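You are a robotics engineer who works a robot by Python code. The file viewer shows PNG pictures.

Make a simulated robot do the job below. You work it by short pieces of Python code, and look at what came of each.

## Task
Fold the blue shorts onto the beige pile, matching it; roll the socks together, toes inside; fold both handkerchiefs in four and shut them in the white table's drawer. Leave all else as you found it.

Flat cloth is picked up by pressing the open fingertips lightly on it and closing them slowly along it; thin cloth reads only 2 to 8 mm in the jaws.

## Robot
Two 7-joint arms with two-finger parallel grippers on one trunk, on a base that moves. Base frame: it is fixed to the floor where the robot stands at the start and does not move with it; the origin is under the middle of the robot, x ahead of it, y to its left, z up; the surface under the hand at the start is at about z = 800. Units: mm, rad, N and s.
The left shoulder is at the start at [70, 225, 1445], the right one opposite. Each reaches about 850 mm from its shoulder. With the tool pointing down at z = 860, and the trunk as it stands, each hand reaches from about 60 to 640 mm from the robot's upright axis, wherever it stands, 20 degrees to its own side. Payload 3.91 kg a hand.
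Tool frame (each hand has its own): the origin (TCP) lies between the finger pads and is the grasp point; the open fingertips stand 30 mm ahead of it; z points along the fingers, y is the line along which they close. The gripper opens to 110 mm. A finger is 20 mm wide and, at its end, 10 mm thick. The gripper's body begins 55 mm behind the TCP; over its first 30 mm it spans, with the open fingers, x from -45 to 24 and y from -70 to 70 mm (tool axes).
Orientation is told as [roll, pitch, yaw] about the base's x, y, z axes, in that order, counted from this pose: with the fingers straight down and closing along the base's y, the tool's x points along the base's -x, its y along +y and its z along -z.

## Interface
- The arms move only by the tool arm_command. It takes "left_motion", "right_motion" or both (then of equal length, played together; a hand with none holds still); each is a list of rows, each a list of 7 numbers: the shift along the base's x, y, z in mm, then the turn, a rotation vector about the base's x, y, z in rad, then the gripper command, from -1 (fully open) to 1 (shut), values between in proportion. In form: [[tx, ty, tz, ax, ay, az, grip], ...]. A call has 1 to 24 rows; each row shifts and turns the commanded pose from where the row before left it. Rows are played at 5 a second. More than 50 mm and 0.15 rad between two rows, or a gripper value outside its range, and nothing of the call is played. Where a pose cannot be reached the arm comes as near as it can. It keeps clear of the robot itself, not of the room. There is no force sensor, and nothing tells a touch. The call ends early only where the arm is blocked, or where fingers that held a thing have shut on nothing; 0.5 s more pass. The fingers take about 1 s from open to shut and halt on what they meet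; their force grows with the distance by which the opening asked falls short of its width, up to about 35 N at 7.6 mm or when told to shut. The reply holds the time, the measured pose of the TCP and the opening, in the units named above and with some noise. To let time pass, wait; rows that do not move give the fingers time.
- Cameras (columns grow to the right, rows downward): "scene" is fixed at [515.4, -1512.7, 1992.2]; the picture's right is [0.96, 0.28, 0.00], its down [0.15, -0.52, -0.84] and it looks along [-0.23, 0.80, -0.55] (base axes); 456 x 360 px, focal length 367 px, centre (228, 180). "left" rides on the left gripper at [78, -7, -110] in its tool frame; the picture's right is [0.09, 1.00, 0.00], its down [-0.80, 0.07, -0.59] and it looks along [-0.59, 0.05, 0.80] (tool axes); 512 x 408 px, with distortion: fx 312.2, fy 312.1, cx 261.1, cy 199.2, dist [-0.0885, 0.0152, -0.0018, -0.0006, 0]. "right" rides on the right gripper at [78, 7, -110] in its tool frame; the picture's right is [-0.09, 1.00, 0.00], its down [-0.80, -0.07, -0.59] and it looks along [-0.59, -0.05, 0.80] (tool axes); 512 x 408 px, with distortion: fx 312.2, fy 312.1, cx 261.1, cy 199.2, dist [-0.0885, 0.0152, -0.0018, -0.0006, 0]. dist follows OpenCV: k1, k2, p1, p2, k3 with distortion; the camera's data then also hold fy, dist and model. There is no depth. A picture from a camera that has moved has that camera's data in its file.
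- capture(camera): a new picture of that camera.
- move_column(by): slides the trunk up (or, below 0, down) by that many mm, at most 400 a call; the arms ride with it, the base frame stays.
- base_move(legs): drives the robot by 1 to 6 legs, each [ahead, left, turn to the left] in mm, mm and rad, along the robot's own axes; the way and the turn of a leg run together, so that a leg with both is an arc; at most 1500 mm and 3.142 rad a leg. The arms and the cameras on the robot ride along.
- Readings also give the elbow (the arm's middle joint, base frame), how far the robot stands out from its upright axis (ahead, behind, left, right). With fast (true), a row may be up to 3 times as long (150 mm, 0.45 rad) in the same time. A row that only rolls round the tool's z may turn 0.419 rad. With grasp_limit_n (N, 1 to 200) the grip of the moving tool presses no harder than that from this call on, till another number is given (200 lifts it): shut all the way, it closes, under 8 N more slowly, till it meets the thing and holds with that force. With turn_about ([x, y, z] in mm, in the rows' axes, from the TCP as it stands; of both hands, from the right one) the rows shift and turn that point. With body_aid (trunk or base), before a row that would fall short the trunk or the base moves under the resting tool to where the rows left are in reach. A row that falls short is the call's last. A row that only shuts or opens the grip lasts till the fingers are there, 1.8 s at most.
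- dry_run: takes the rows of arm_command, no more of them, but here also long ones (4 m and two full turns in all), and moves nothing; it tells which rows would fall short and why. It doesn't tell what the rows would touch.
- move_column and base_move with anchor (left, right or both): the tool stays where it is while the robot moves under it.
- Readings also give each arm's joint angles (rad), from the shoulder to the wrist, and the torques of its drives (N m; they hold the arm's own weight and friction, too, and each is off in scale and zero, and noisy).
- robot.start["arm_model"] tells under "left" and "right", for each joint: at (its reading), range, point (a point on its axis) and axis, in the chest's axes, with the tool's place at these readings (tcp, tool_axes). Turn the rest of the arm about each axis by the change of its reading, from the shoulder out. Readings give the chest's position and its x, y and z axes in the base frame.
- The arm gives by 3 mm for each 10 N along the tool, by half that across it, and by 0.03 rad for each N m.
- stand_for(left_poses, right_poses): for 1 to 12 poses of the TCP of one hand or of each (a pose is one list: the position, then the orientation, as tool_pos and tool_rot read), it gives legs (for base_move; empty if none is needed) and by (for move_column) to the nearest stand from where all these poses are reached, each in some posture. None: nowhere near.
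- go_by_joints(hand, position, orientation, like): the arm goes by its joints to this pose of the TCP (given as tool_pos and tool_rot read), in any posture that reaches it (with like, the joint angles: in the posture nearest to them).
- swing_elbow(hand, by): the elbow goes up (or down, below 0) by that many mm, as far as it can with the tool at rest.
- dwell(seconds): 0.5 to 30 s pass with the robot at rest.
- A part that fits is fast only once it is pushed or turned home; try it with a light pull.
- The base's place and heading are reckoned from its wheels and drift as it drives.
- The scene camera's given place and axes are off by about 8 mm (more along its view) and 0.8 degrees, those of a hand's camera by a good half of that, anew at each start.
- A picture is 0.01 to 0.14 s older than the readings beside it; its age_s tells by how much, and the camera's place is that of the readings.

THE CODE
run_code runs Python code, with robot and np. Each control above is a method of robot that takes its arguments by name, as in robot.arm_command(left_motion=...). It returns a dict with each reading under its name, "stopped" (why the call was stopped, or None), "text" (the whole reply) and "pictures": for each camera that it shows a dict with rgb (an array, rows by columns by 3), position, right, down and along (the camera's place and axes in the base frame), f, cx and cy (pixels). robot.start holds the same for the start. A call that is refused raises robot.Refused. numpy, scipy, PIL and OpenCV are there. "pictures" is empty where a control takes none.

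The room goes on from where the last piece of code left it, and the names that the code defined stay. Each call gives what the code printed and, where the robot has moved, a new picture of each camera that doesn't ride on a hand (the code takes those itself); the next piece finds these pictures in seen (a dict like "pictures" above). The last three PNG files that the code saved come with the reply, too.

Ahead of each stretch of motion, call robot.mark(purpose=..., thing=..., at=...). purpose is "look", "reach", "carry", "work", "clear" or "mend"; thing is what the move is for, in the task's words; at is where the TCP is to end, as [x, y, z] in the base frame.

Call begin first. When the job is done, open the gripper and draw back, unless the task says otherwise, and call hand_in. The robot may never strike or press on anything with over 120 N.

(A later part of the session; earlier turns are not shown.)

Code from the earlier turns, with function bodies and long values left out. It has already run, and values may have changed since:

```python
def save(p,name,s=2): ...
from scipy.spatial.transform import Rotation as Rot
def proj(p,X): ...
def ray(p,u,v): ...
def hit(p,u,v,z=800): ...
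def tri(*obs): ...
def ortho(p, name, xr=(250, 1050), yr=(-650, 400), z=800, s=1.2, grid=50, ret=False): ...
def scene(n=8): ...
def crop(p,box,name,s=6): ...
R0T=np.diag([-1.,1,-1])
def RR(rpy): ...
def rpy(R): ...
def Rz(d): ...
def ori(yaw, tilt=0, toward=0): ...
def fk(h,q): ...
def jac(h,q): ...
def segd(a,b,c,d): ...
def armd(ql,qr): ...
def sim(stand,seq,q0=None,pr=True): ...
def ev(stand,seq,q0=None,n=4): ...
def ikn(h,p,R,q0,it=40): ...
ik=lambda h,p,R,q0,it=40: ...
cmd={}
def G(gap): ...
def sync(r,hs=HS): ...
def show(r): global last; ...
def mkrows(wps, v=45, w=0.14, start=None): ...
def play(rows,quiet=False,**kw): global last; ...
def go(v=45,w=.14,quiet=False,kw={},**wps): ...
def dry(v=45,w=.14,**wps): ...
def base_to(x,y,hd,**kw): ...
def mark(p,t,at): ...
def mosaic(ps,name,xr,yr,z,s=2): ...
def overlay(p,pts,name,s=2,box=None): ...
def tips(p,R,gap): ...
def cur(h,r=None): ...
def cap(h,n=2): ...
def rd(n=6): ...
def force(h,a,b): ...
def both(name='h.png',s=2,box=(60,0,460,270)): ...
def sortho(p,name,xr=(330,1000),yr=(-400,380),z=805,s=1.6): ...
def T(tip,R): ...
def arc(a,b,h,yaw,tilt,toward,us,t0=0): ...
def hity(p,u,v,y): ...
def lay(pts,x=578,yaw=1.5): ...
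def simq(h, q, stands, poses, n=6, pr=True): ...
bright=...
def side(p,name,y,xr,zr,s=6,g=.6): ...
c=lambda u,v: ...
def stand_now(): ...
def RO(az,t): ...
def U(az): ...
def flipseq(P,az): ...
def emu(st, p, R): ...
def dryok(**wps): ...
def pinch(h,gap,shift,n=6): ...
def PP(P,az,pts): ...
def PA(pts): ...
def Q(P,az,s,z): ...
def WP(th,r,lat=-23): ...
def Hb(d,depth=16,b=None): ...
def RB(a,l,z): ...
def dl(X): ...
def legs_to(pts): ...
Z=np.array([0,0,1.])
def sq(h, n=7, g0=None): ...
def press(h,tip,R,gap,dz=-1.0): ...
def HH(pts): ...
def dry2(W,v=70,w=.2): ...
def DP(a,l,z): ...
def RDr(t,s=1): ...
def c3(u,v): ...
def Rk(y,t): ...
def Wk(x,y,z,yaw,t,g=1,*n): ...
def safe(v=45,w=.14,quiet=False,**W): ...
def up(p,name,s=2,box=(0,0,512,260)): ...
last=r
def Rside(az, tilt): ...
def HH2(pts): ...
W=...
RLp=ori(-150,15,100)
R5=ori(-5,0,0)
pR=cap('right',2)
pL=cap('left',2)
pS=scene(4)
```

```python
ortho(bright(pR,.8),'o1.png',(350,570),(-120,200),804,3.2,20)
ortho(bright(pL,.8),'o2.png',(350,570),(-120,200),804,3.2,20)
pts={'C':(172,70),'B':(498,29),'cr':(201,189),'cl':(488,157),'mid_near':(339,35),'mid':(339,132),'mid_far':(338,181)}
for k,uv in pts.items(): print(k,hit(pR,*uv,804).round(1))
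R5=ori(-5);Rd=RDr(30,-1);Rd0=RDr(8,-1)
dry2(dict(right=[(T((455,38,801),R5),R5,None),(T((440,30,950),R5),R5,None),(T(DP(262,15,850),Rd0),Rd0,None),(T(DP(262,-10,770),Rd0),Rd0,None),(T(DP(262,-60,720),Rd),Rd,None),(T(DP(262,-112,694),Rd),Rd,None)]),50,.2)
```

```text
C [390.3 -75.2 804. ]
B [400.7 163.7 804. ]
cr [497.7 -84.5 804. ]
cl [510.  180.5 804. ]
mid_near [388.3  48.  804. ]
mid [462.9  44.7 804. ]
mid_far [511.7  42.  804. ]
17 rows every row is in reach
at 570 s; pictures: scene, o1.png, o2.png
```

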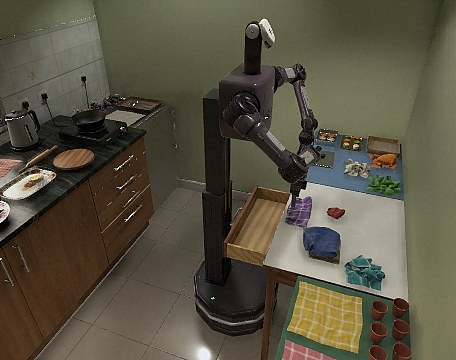

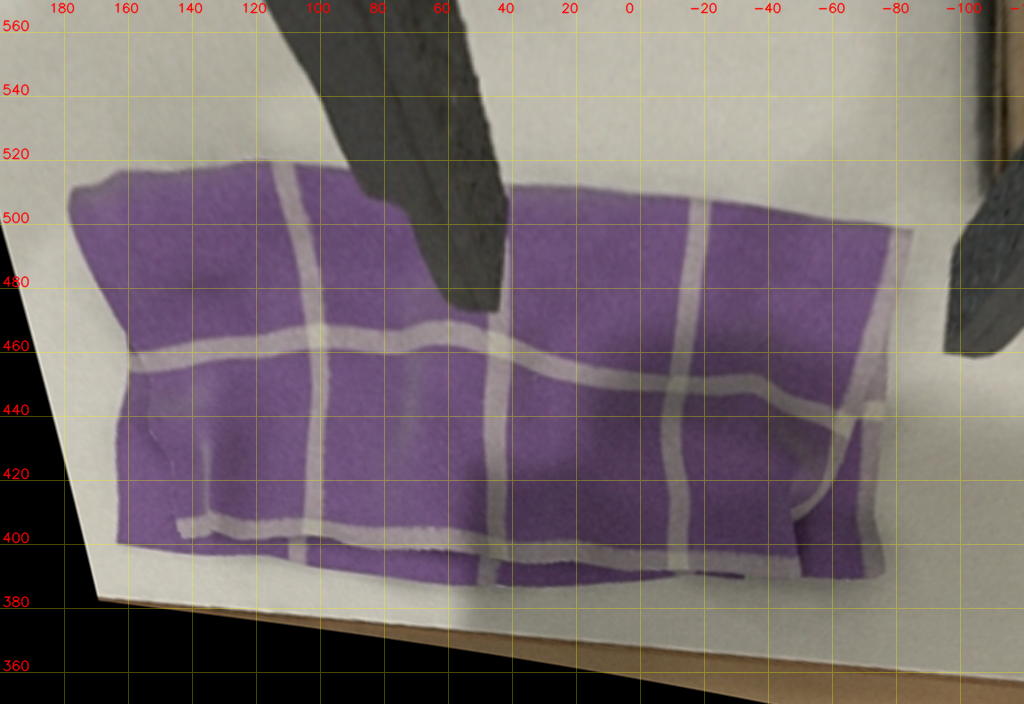

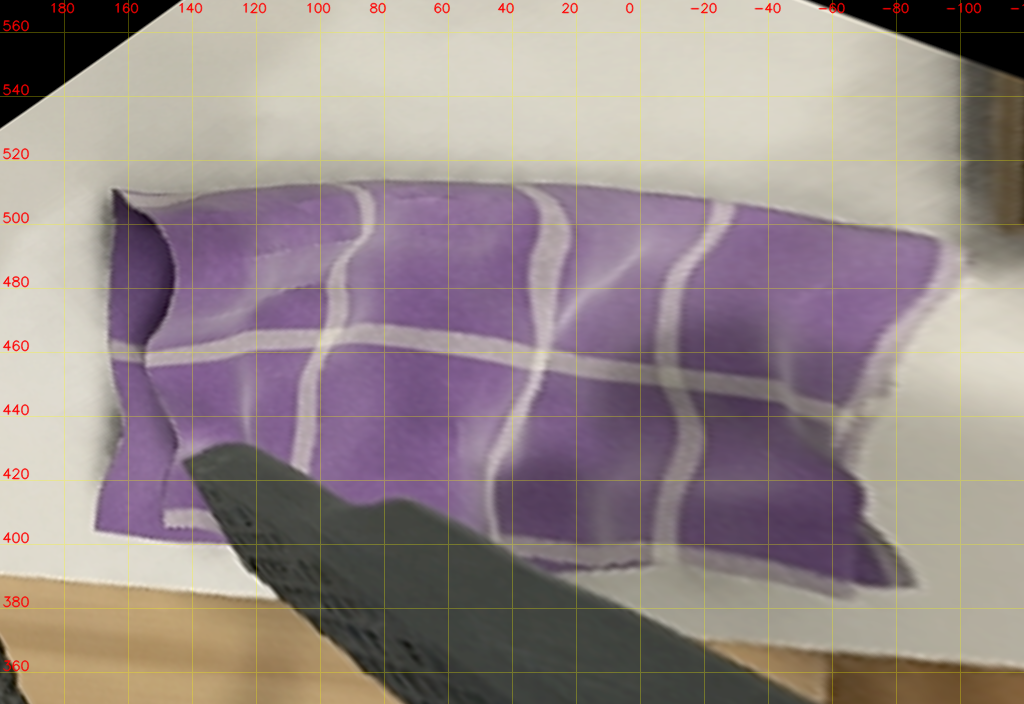

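```python
R3=ori(-3);tipM=np.array([460,42.5,802.8])
mark('reach','purple handkerchief',T(tipM,R3))
r=safe(v=35,quiet=True,right=[(T(tipM+Z*50+[-5,-8,0],R3),R3,G(90)),(T(tipM+Z*16,R3),R3,None)])
r=press('right',tipM,R3,90)
pR=cap('right',2);pL=cap('left',2);up(pR,'r.png');up(pL,'l.png')
```

```text
t 573.2 stopped None base [129.7, -18.0, -0.083] chest [132.9, -15.6, 1444.5]
  left [439.4 241.1 932. ] rpy [  14.2   -5.1 -150.8] gap 39.8 err [-0.6  1.1  2. ] 0.2 q [ 1.1   1.32 -2.06  1.96 -0.5  -0.23 -0.55] tq [ 6.47  4.03  4.8   3.19  0.34  0.14 -0.02]
  right [460.1  41.5 831.9] rpy [ 0.  -0.1 -2.9] gap 89.5 err [ 0.1 -1.3  0.9] 0.1 q [ 0.81 -0.13 -1.84  0.94 -0.97 -0.52  2.55] tq [13.17 -5.12  4.73  3.41 -0.06 -0.03  0.01]
[-0.63  0.44 -1.25]
at 573 s; pictures: scene, r.png, l.png
```

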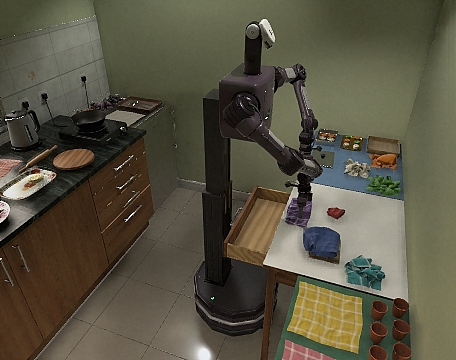

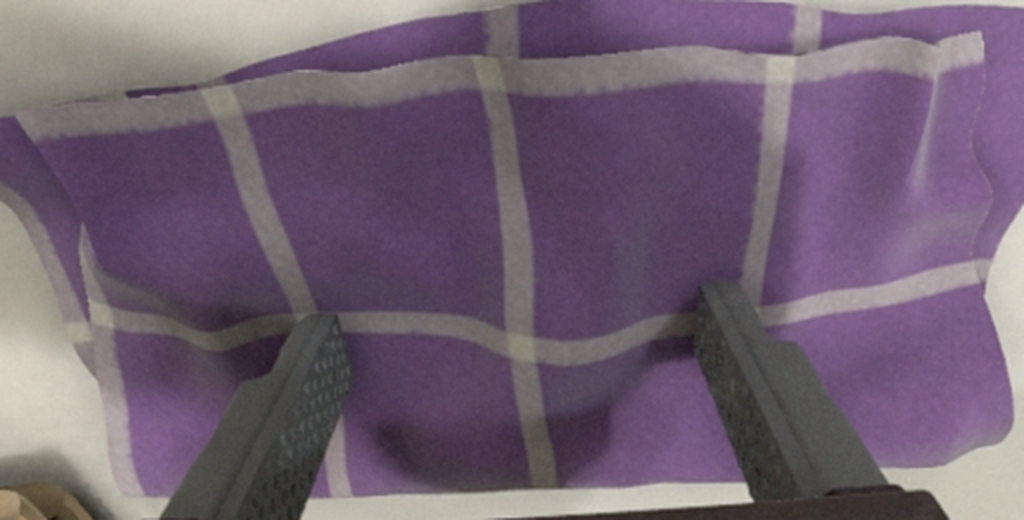

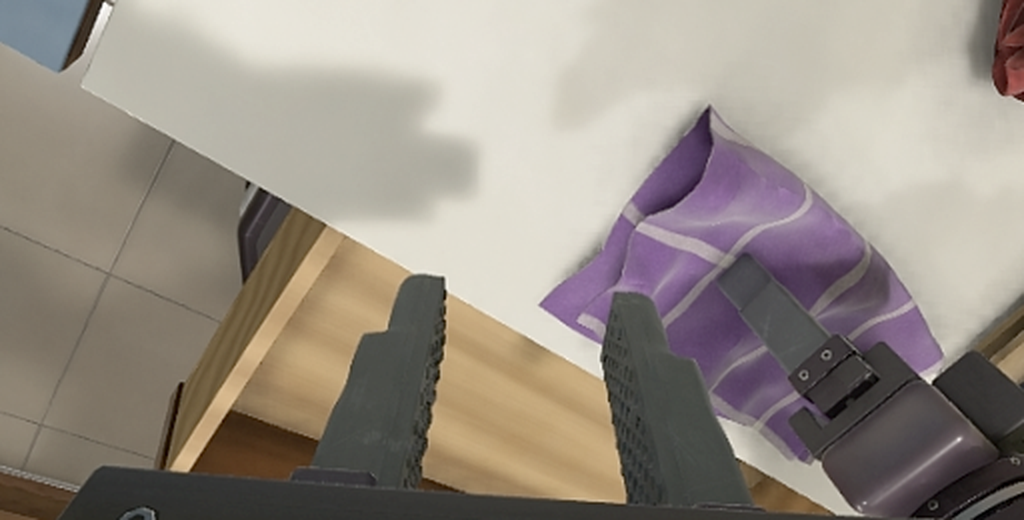

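```python
mark('work','purple handkerchief',T(tipM,R3))
r0=last
r=go(right=[(cmd['right'][0]+[0,.8,-1.5],None,None,2),(None,None,G(24),12),(None,None,None,1)]);print(force('right',r0,r))
pR=cap('right',2);pL=cap('left',2);up(pR,'r.png');crop(bright(pL,.8),(250,30,500,250),'l.png',4)
```

```text
t 578.2 stopped None base [129.7, -17.9, -0.083] chest [132.6, -15.6, 1444.5]
  left [439.3 241.1 932. ] rpy [  14.2   -5.1 -150.8] gap 39.8 err [-0.7  1.1  2. ] 0.2 q [ 1.1   1.31 -2.06  1.96 -0.5  -0.23 -0.55] tq [ 6.56  3.71  4.86  2.89  0.32  0.14 -0.01]
  right [460.5  42.9 831.4] rpy [ 0.1  0.3 -3.1] gap 22.9 err [ 0.5 -0.7  1.9] 0.3 q [ 0.81 -0.14 -1.83  0.92 -0.97 -0.51  2.54] tq [12.37 -5.03  4.06  2.57 -0.12 -0.08 -0.04]
[ 0.38  0.89 -4.18]
at 578 s; pictures: scene, r.png, l.png
```

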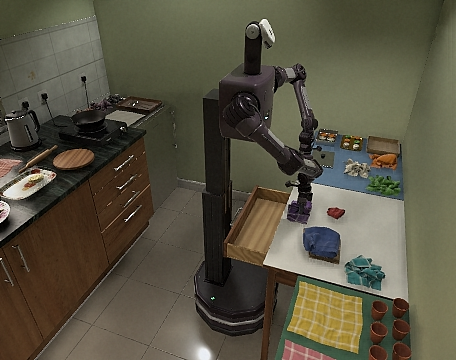

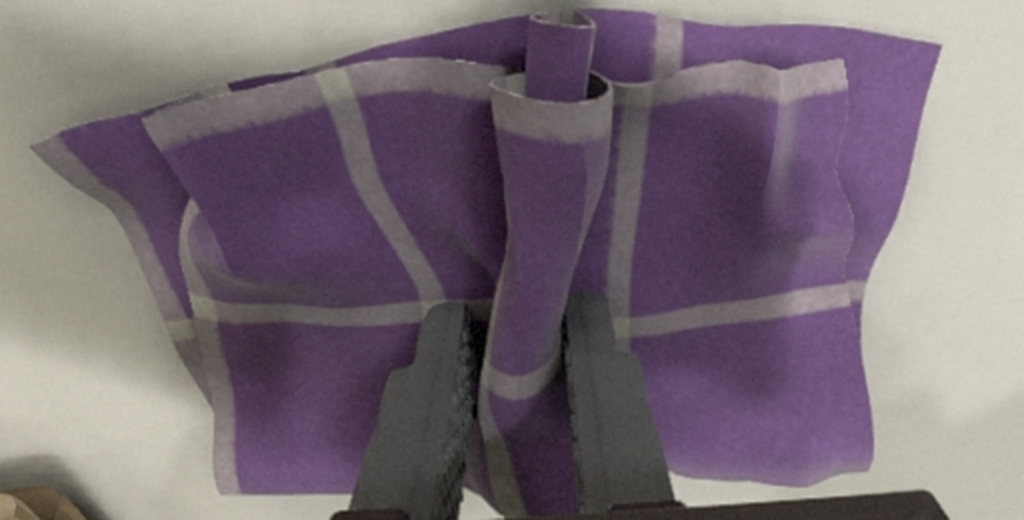

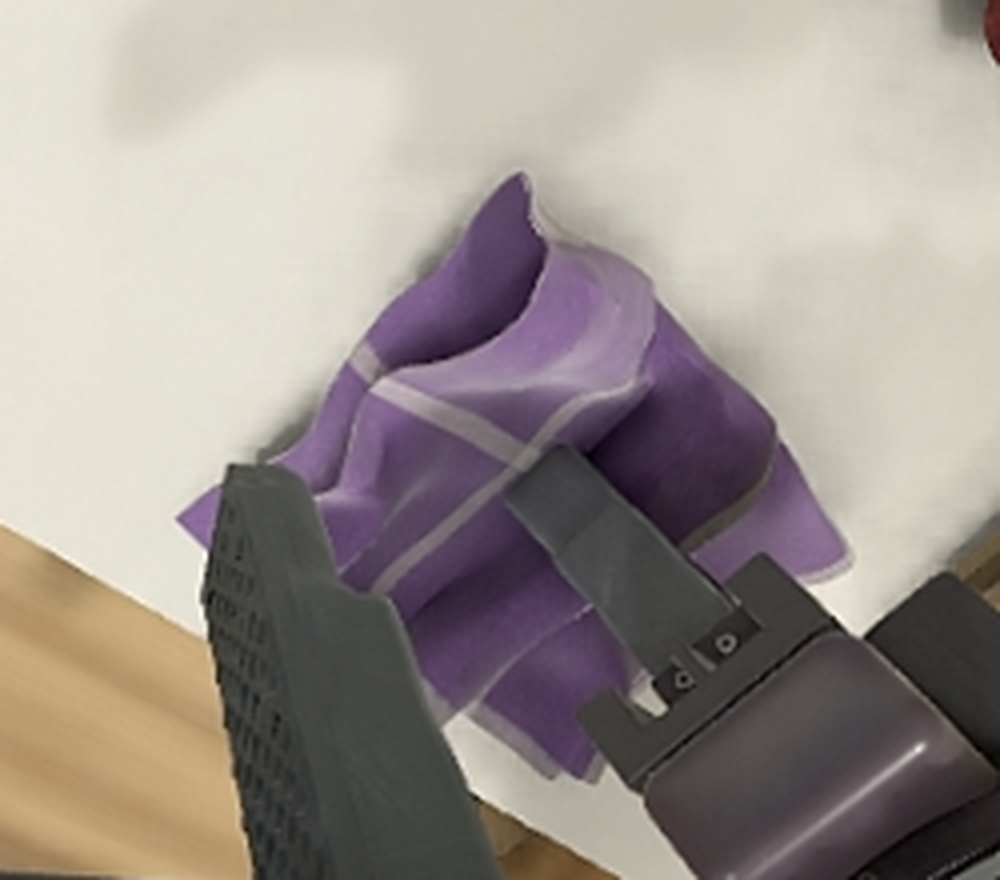

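```python
r=go(right=[(cmd['right'][0]+[0,0,1.2],None,G(12),3),(cmd['right'][0]+[0,0,3.5],None,1,3),(None,None,1,3)])
pR=cap('right',2);pL=cap('left',2);up(pR,'r.png');crop(bright(pL,.8),(250,30,500,250),'l.png',4)
```

```text
t 581.4 stopped None base [129.7, -18.0, -0.083] chest [132.9, -15.6, 1444.5]
  left [439.4 241.  932. ] rpy [  14.2   -5.1 -150.8] gap 39.8 err [-0.6  1.   2. ] 0.2 q [ 1.1   1.32 -2.06  1.96 -0.5  -0.23 -0.55] tq [ 6.47  4.33  4.84  2.97  0.37  0.15 -0.03]
  right [460.4  43.  834.3] rpy [-0.1  0.2 -3.2] gap 2.6 err [ 0.4 -0.6  1.3] 0.3 q [ 0.81 -0.13 -1.83  0.94 -0.98 -0.52  2.55] tq [12.83 -5.02  4.6   3.31 -0.03 -0.02 -0.01]
at 581 s; pictures: scene, r.png, l.png
```

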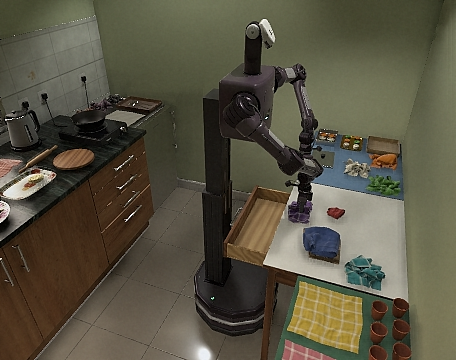

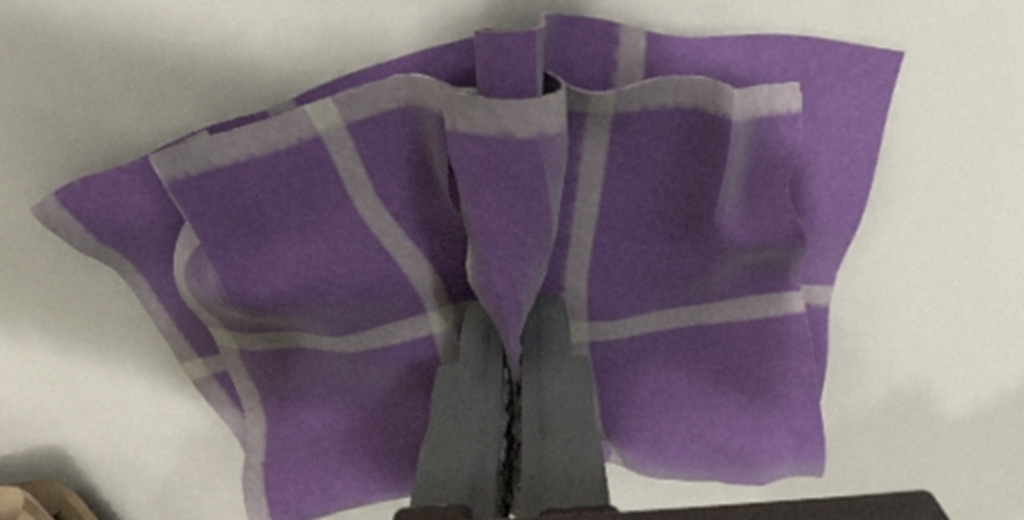

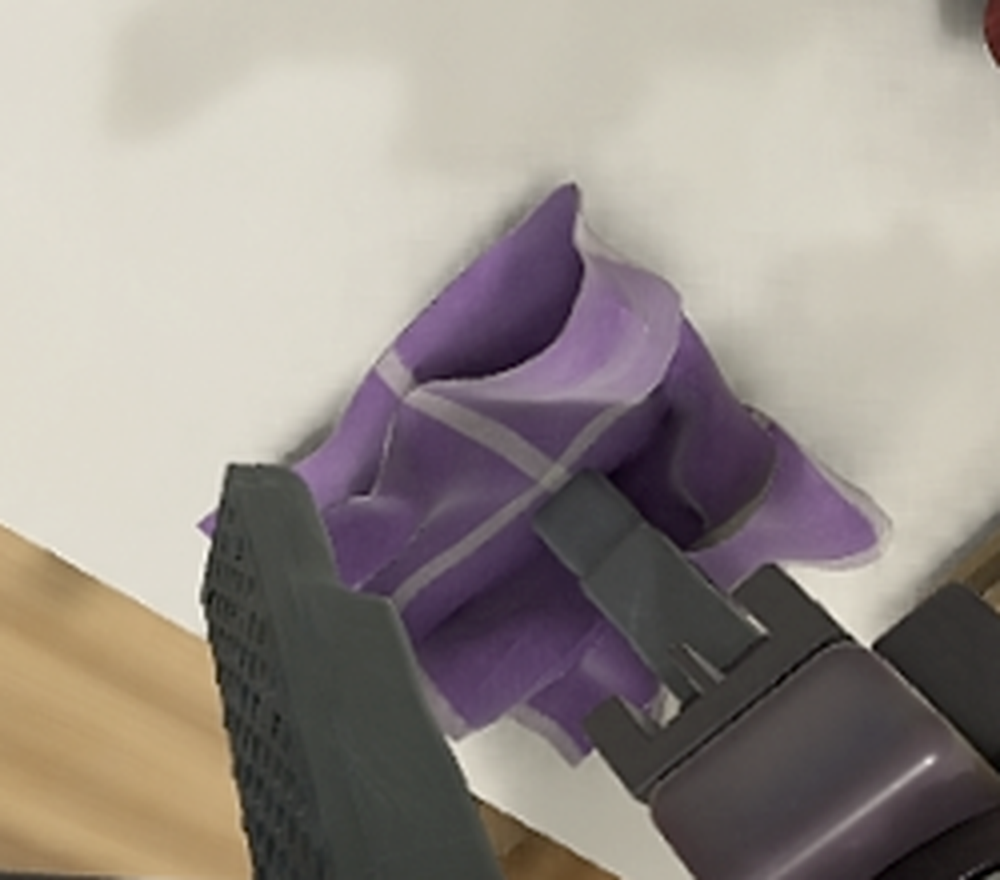

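```python
Rd0=RDr(0,-1)
mark('carry','purple handkerchief',T(DP(262,-112,694),RDr(30,-1)))
r=safe(v=22,right=[(T((458,42,860),R3),R3,None),(T((440,40,900),R3),R3,None),(T((400,30,915),Rd0),Rd0,None)])
pR=cap('right',2);pL=cap('left',2);pS=scene(4);up(pR,'r.png');up(pL,'l.png');crop(pS,(250,150,350,250),'s.png',8)
```

```text
t 583.3 stopped None base [129.7, -18.0, -0.083] chest [131.9, -16.5, 1444.9]
  left [438.8 240.7 932.2] rpy [  14.2   -5.  -150.8] gap 39.8 err [-1.2  0.7  2.2] 0.2 q [ 1.09  1.31 -2.06  1.96 -0.5  -0.23 -0.55] tq [6.96 3.86 5.06 2.72 0.27 0.21 0.02]
  right [399.4  28.5 946.4] rpy [ 0.1  0.  -5.1] gap 2.4 err [-0.6 -1.5  1.4] 0.2 q [ 0.84  0.05 -1.66  1.52 -1.39 -0.72  3.02] tq [12.35 -4.79  6.13  3.96 -0.03  0.1  -0.03]
at 584 s; pictures: scene, r.png, l.png, s.png
```

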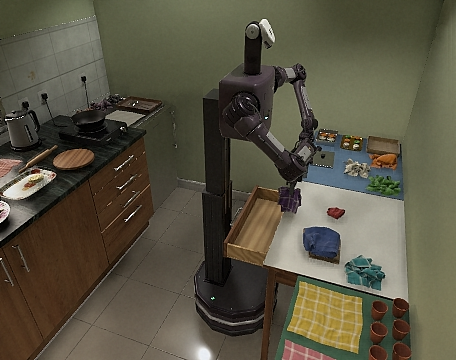

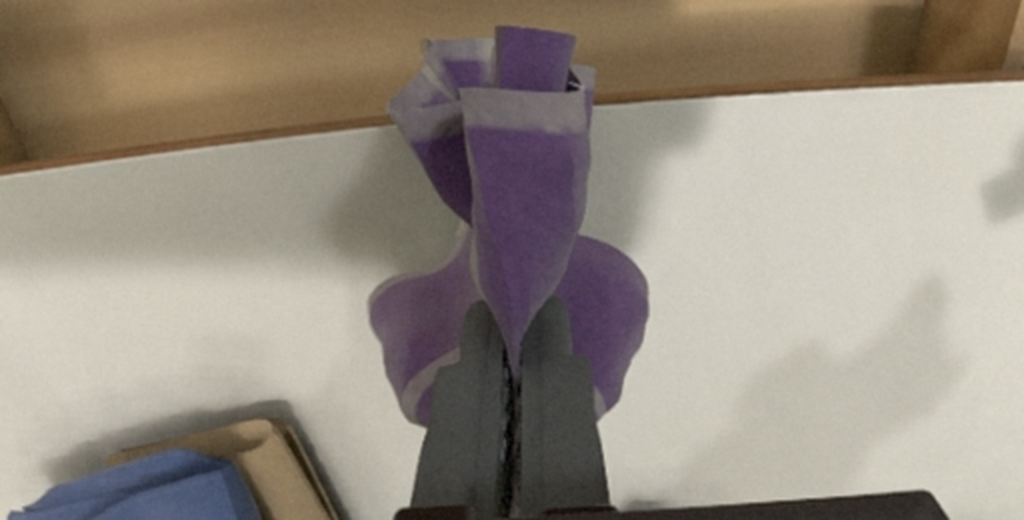

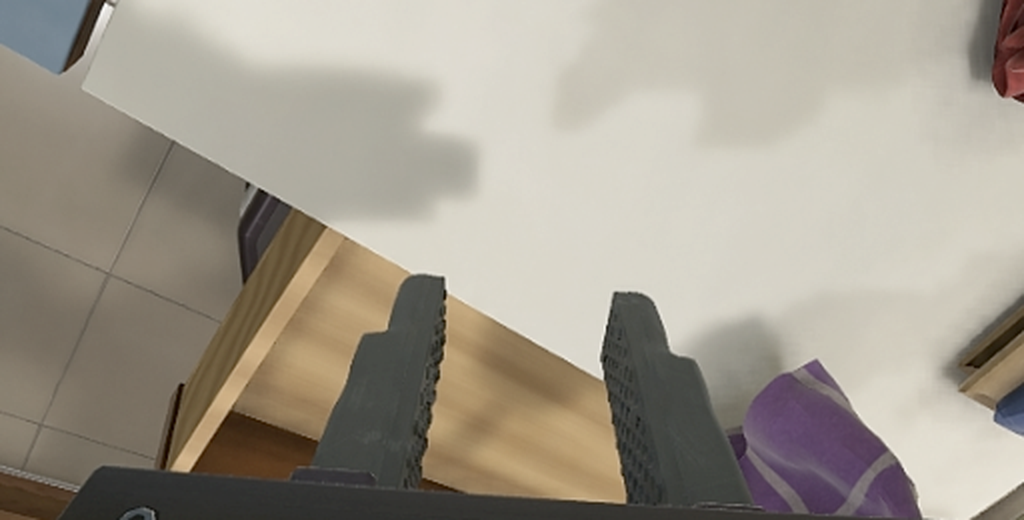

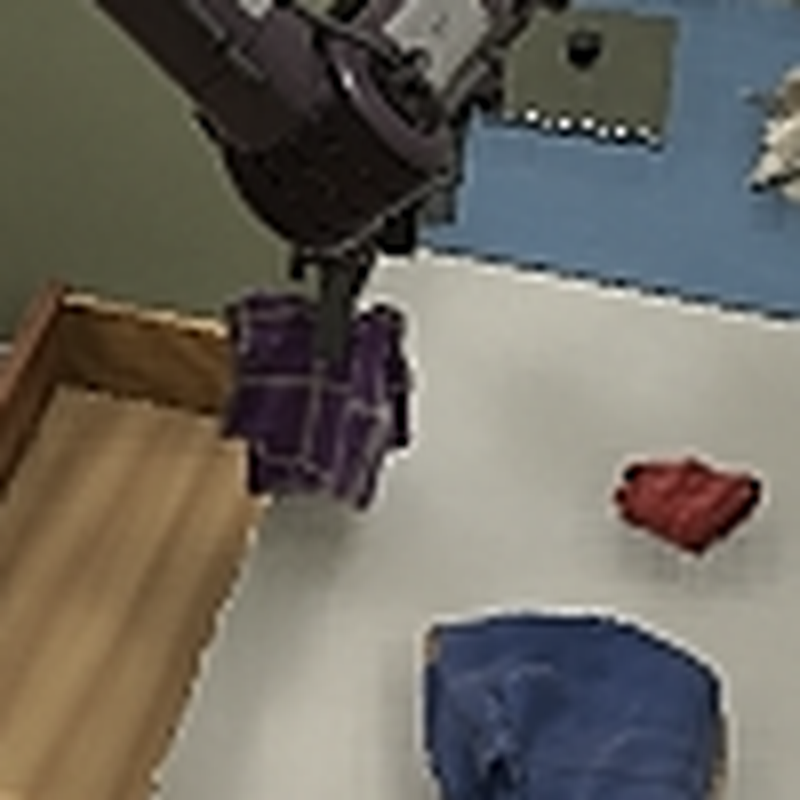

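```python
Ra=RDr(14,-1);Rb=RDr(30,-1);Rd=RDr(42,-1)
W=dict(right=[(T(DP(310,72,905),Ra),Ra,None),(T(DP(274,70,860),Rb),Rb,None),(T(DP(272,58,800),Rd),Rd,None),(T(DP(272,25,762),Rd),Rd,None),(T(DP(272,-28,726),Rd),Rd,None),(T(DP(272,-70,704),Rd),Rd,None,3)])
dry2(W,30,.14)
W1=dict(right=W['right'][:3])
r=safe(v=30,**W1)
pR=cap('right',2);pS=scene(4);up(pR,'r.png');crop(pS,(220,170,320,270),'s.png',8)
```

```text
17 rows every row is in reach
t 586.2 stopped None base [129.7, -18.0, -0.083] chest [131.3, -17.3, 1444.9]
  left [439.1 240.8 932.3] rpy [  14.2   -5.  -150.8] gap 39.8 err [-0.9  0.8  2.3] 0.2 q [ 1.09  1.31 -2.06  1.96 -0.5  -0.23 -0.56] tq [ 6.62  4.15  4.94  2.82  0.41  0.24 -0.04]
  right [273.9  11.6 824.5] rpy [42.2  0.1 -5. ] gap 2.4 err [-0.4 -1.5  2.2] 0.3 q [ 0.53  0.48 -2.1   1.54  0.13 -0.22  2.06] tq [ 5.77 -0.42  2.42  6.08  0.62  0.63  0.03]
at 587 s; pictures: scene, r.png, s.png
```

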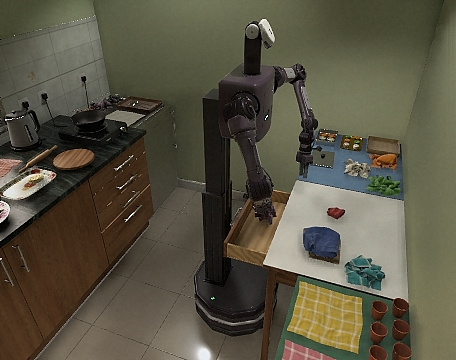

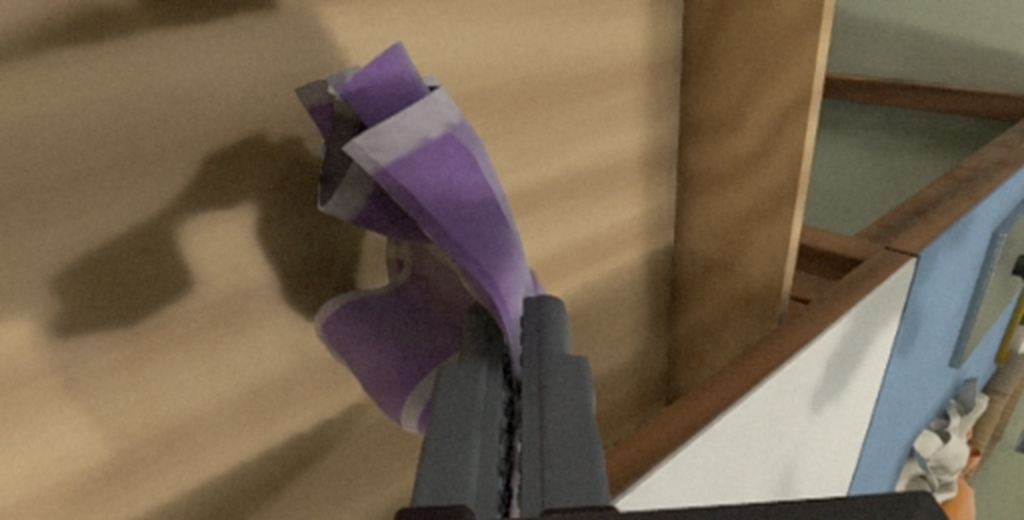

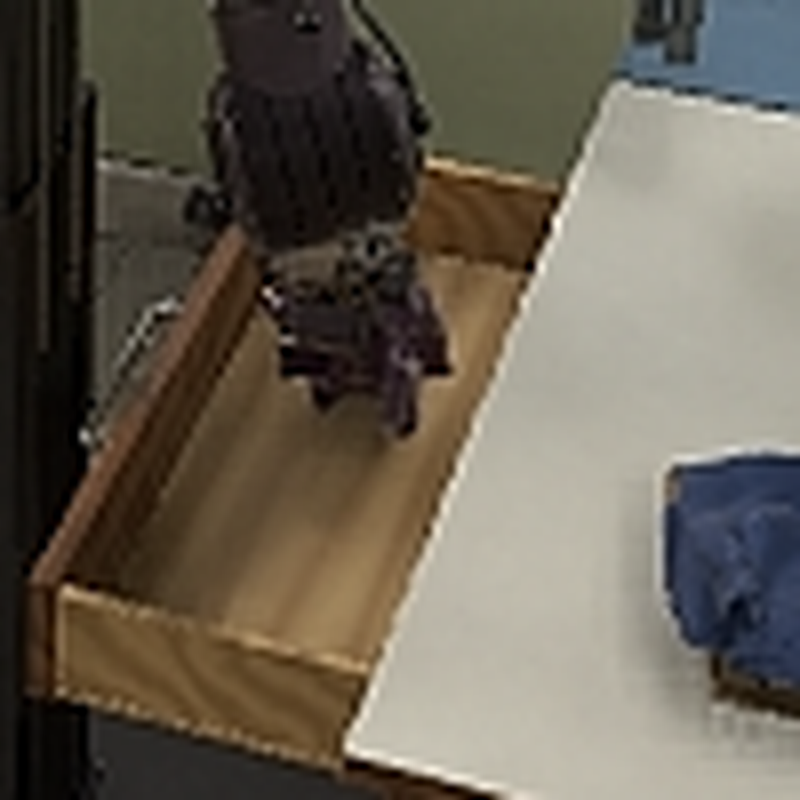

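```python
W=dict(right=[(T(DP(272,42,775),Rd),Rd,None),(T(DP(272,5,748),Rd),Rd,None),(T(DP(272,-35,722),Rd),Rd,None),(T(DP(272,-70,703),Rd),Rd,None,3)])
r=safe(v=22,**W)
pR=cap('right',2);pS=scene(4);up(pR,'r.png');crop(pS,(220,170,320,270),'s.png',8)
```

```text
t 589.7 stopped None base [129.7, -18.0, -0.083] chest [131.5, -17.6, 1445.0]
  left [439.4 240.9 932.1] rpy [  14.2   -5.  -150.8] gap 39.8 err [-0.6  0.9  2.1] 0.2 q [ 1.09  1.31 -2.06  1.96 -0.5  -0.23 -0.56] tq [ 6.45  4.24  4.79  2.98  0.36  0.1  -0.02]
  right [ 262.1 -114.7  727.8] rpy [42.1  0.2 -5. ] gap 2.4 err [-0.6 -0.3  2.5] 0.3 q [ 0.41  0.52 -2.15  1.11  0.27  0.18  2.06] tq [ 4.01  2.7   0.76  3.36  0.64  0.58 -0.03]
at 590 s; pictures: scene, r.png, s.png
```

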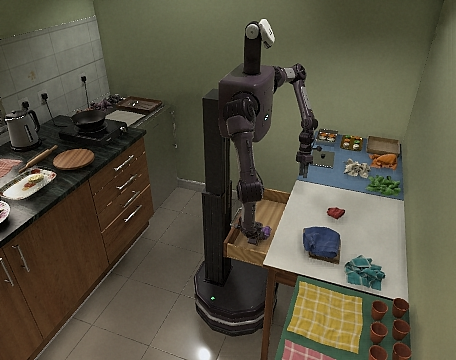

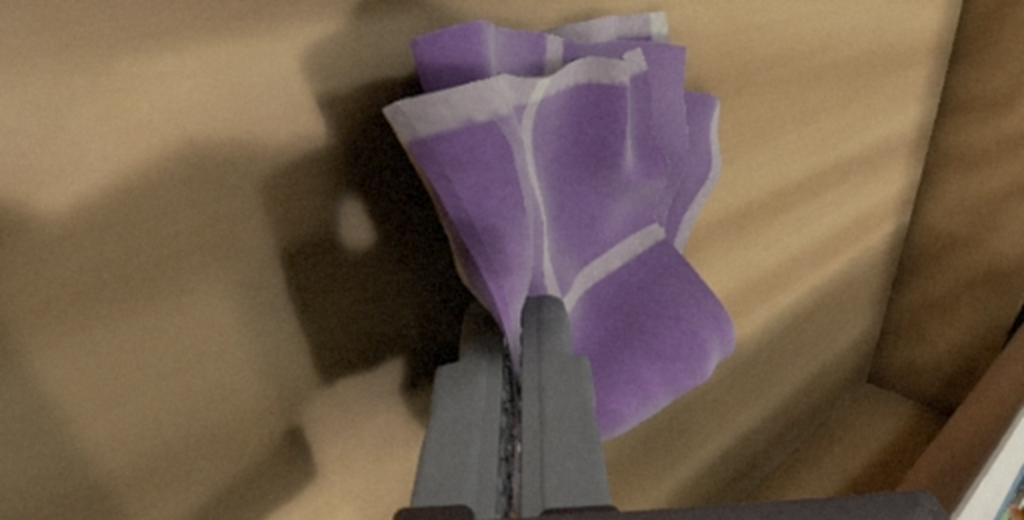

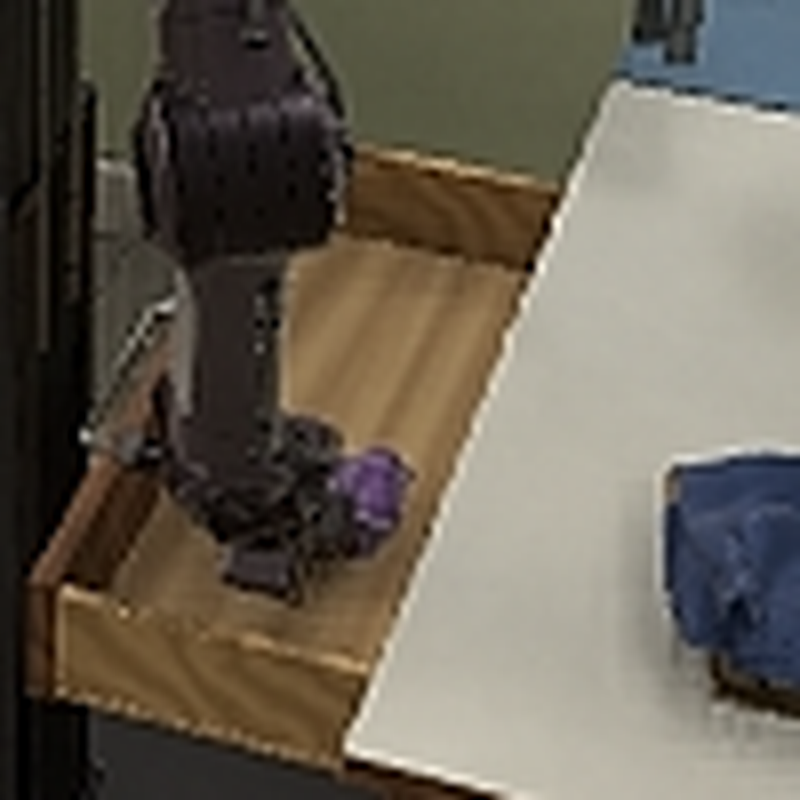

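```python
p0=cmd['right'][0].copy();zt=Rd[:,2]
mark('clear','purple handkerchief',(330,-190,930))
Ru=RDr(20,-1)
W=dict(right=[(p0-Z*1.5,None,G(20),4),(None,None,None,2),(p0-zt*25-Z*3,None,None,3),(p0-zt*55,None,None,2),(p0-zt*75+Z*50,RDr(36,-1),None),(T(DP(290,-120,860),Ru),Ru,G(36))])
r=safe(v=30,**W)
pR=cap('right',2);pS=scene(4);up(pR,'r.png');crop(pS,(220,170,320,270),'s.png',8)
ortho(bright(pR,.7),'o1.png',(150,400),(-250,50),692,3.2,50)
```

```text
t 593.8 stopped None base [129.7, -17.9, -0.083] chest [131.8, -17.7, 1445.6]
  left [439.4 240.7 932. ] rpy [  14.2   -5.1 -150.8] gap 39.8 err [-0.6  0.7  2. ] 0.2 q [ 1.09  1.31 -2.06  1.96 -0.5  -0.23 -0.56] tq [ 6.58  4.6   4.84  3.13  0.36  0.11 -0.01]
  right [ 277.7 -156.1  890. ] rpy [19.9  0.2 -5.3] gap 36.1 err [ 0.7 -0.1  1.8] 0.2 q [ 0.75  0.96 -2.1   2.02 -0.19 -0.56  2.06] tq [5.19 3.76 2.33 5.37 0.19 0.25 0.03]
at 594 s; pictures: scene, r.png, s.png, o1.png
```

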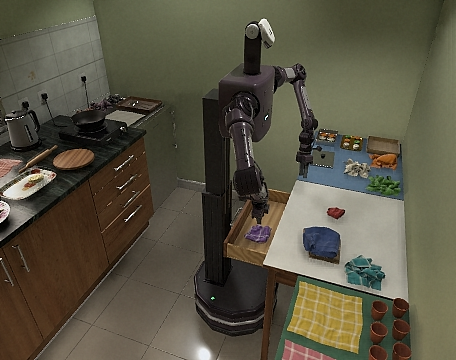

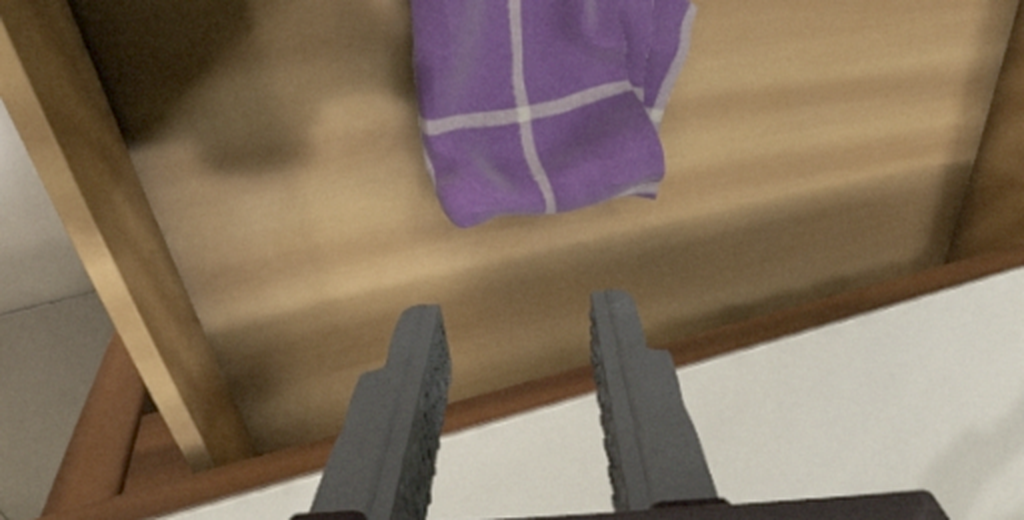

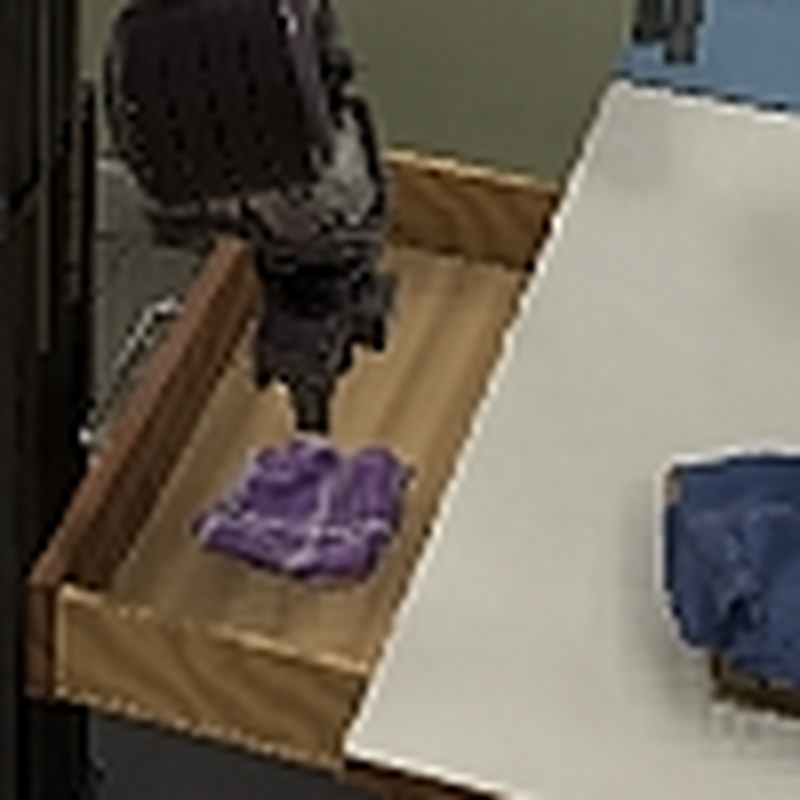

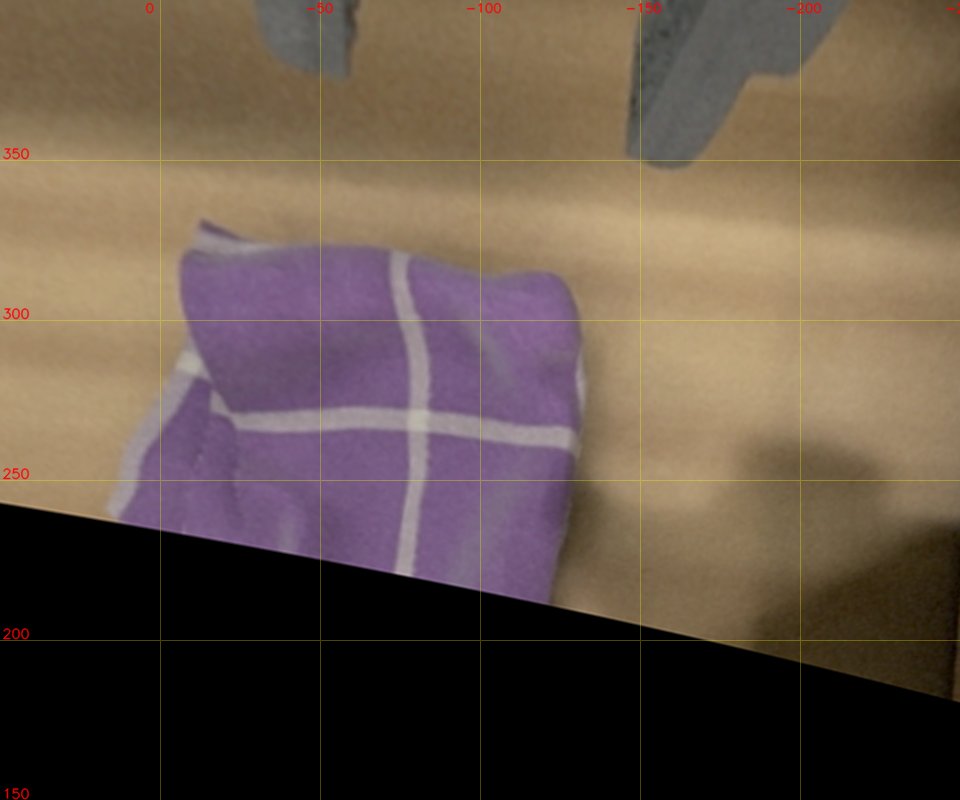

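```python
def campose(h,p,R,like):
    # camera of hand h for another tool pose, from a picture 'like' taken at the present pose
    p0=np.array(last[h+'_tool_pos']);R0=Rot.from_euler('xyz',last[h+'_tool_rot']).as_matrix()@R0T
    M=R@R0.T;q=dict(like);q['position']=np.array(p)+M@(like['position']-p0)
    for k in ('right','down','along'): q[k]=M@like[k]
    return q
q=campose('right',(262.1,-114.7,727.8),Rd,pR)
for k,uv,z in (('A',(322,25),705),('B',(342,23),698),('C',(357,47),690),('D',(333,6),688),('far top',(367,167),715)): print(k,hit(q,*uv,z).round())
crop(scene(10),(235,210,285,255),'s.png',18)
ortho(scene(10),'o1.png',(640,920),(-450,-150),808,3,50)
print(robot.stand_for(right_poses=[[700,-375,832,0,0,0]]))
print(last['stands out'])
```

```text
A [211. -41. 705.]
B [216. -15. 698.]
C [237.  13. 690.]
D [208.  -9. 688.]
far top [311.  -8. 715.]
{'stopped': None, 'text': 'legs: [[0.0, 0.0, 0.262]]\nby: -200.0', 'legs': [[0.0, 0.0, 0.262]], 'by': -200.0, 'pictures': {}}
[370.0, 260.0, 580.0, 540.0]
at 594 s; pictures: scene, s.png, o1.png
```

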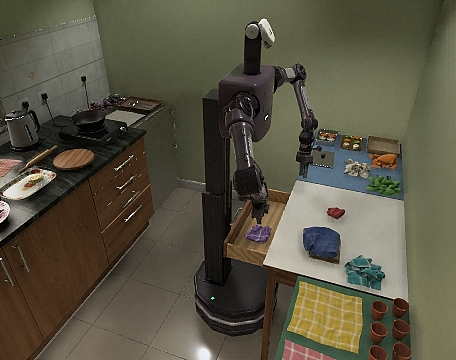

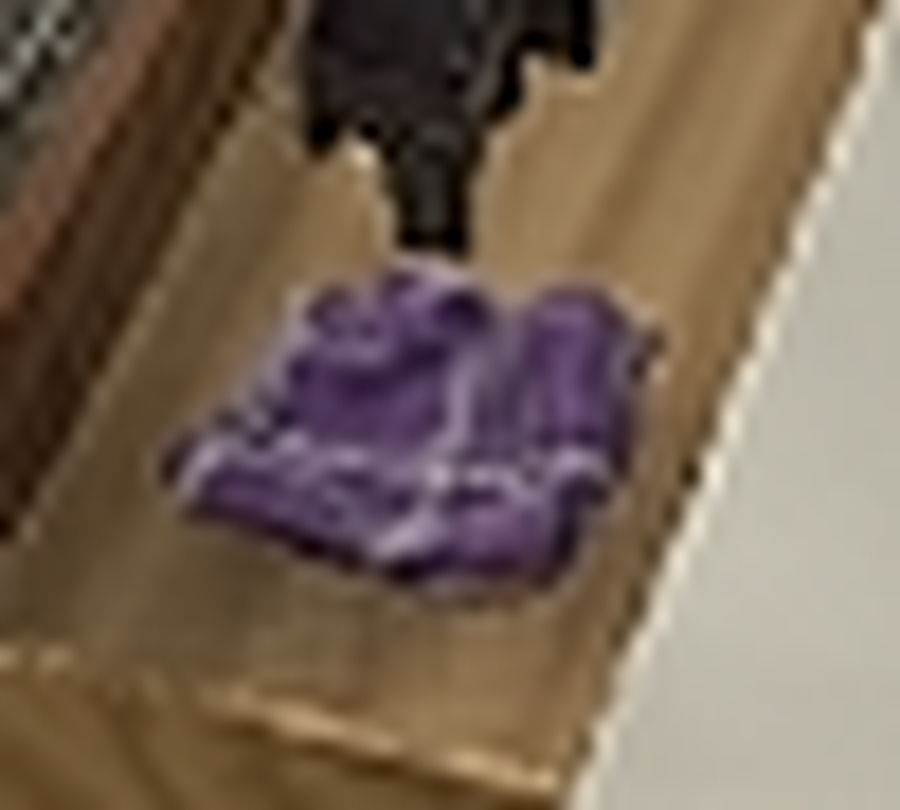

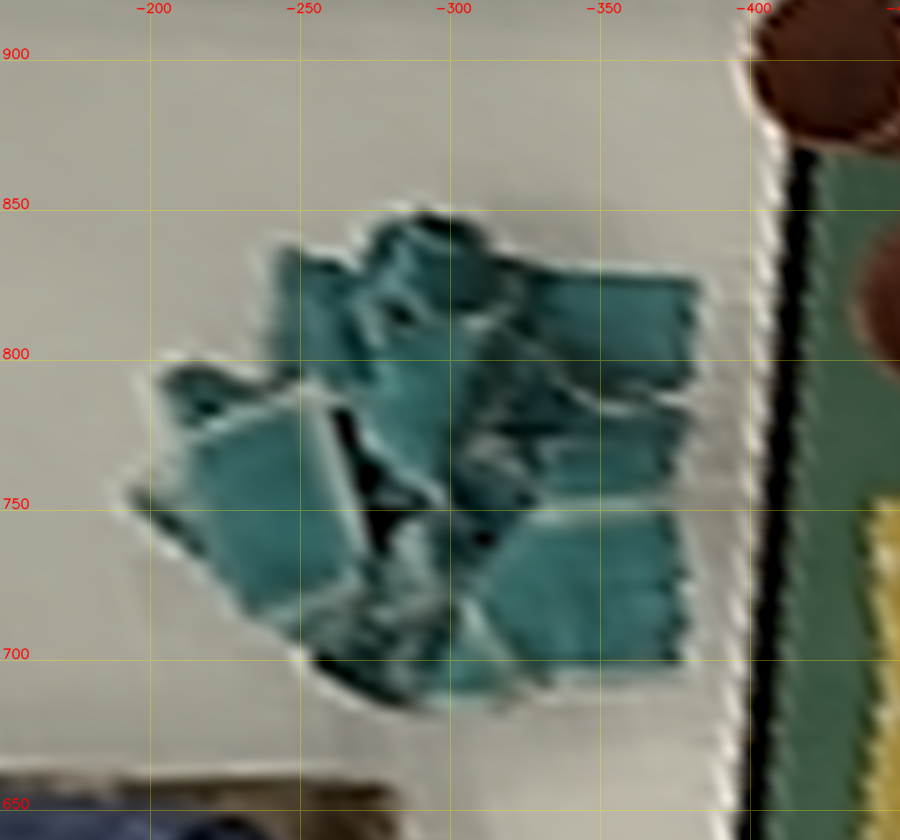

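```python
mark('reach','teal handkerchief',(700,-365,832))
r=robot.base_move(legs=[[0,-75,0]]);sync(r);last=r;show(r);print(r['stopped'])
Rt=ori(0,10,180);RLw=ori(-100,12,110)
W=dict(right=[((400,-310,960),ori(-3,12,-130),G(36)),((590,-365,965),Rt,G(36))],left=[((440,200,950),ori(-125,14,105),G(36)),((450,230,975),RLw,G(36))])
r=safe(v=45,**W)
r=robot.move_column(by=-200,anchor='both');sync(r);last=r;show(r);print(r['stopped'])
pR=cap('right',3);up(pR,'r.png')
R0=ori(0)
dry2(dict(right=[(T((696,-362,830),R0),R0,None),(T((696,-362,800),R0),R0,None)]),30)
```

```text
t 595.5 stopped None base [123.4, -95.7, -0.08] chest [124.7, -97.5, 1445.6]
  left [432.2 162.9 933.1] rpy [  14.    -4.9 -150.6] gap 39.8 err [0. 0. 0.] 0.0 q [ 1.09  1.31 -2.06  1.96 -0.5  -0.23 -0.56] tq [ 6.16  4.78  4.48  2.68  0.37  0.21 -0.08]
  right [ 270.6 -234.6  889.6] rpy [20.4  0.  -5.2] gap 36.1 err [0. 0. 0.] 0.0 q [ 0.74  0.97 -2.11  2.02 -0.18 -0.55  2.05] tq [5.59 3.2  2.34 5.96 0.2  0.28 0.03]
None
t 598.4 stopped None base [123.5, -95.4, -0.08] chest [126.7, -93.2, 1445.8]
  left [450.3 232.6 974.3] rpy [   6.   -10.3 -100.6] gap 37.0 err [ 0.3  2.6 -0.7] 0.1 q [ 1.13  1.51 -1.95  1.99 -0.66 -0.17  0.22] tq [ 5.09  4.99  5.69  2.42  0.37  0.04 -0.04]
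  right [ 589.8 -364.2  964.8] rpy [-0.2 -9.8  0. ] gap 36.1 err [-0.2  0.8 -0.2] 0.3 q [ 1.23  0.81 -1.84  1.56 -0.91 -0.33  2.18] tq [16.19  2.5   7.14  1.46  0.27 -0.18  0.03]
t 602.1 stopped None base [123.5, -95.4, -0.08] chest [125.6, -93.4, 1245.2]
  left [451.1 231.9 974. ] rpy [   6.1  -10.4 -100.6] gap 37.0 err [0. 0. 0.] 0.0 q [ 1.44  1.82 -1.51  2.35 -1.33  0.1   0.44] tq [ 3.09  1.    6.69 -0.21  0.44 -0.04 -0.06]
  right [ 589.9 -364.5  965.1] rpy [-0.2 -9.8  0. ] gap 36.1 err [0. 0. 0.] 0.0 q [ 1.6   0.95 -1.66  1.88 -1.39 -0.14  2.41] tq [15.22 -0.39  8.13 -0.16  0.27 -0.18  0.  ]
None
6 rows every row is in reach
at 602 s; pictures: scene, r.png
```

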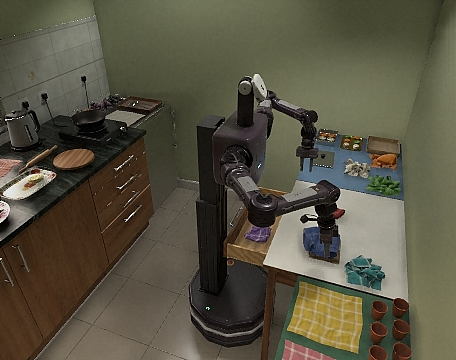

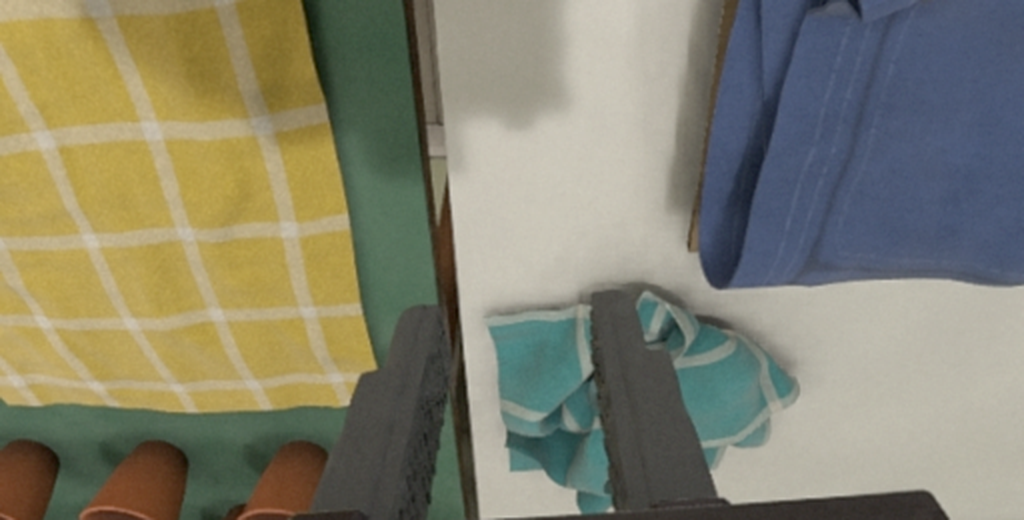

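```python
D=hit(pR,243,158.5,802);E=hit(pR,292,152.5,802);F=hit(pR,251,203,802);print(D,E,F)
e1=(E-D)[:2];az=np.degrees(np.arctan2(e1[1],e1[0]));print(az)
Rp=ori(az-90);tipD=D+22*U(az)+6*U(az-90);tipD[2]=801.0
r=safe(v=35,right=[(T(tipD+Z*60+[-25,0,0],Rp),Rp,None),(T(tipD+Z*18,Rp),Rp,None)])
pR=cap('right',3)
crop(bright(pR,.8),(160,80,460,260),'r.png',3)
ortho(bright(pR,.8),'o1.png',(660,780),(-420,-280),802,6,20)
```

```text
[ 695.36 -389.96  802.  ] [ 692.46 -338.89  802.  ] [ 763.7  -389.26  802.  ]
93.25262137690216
t 604.4 stopped None base [123.5, -95.4, -0.08] chest [126.4, -92.9, 1245.3]
  left [450.8 232.5 973.2] rpy [   6.   -10.4 -100.6] gap 37.0 err [-0.3  0.6 -0.8] 0.1 q [ 1.5   1.82 -1.55  2.35 -1.34  0.09  0.44] tq [ 3.33  0.9   6.9   0.24  0.34  0.07 -0.03]
  right [ 700.1 -366.6  848.7] rpy [ 0.1 -0.1  3.6] gap 36.1 err [-0.   1.1 -0.3] 0.4 q [ 1.48  0.44 -1.92  0.98 -1.2   0.14  2.01] tq [22.14  1.28  6.29 -0.77 -0.06 -0.06  0.01]
at 604 s; pictures: scene, r.png, o1.png
```

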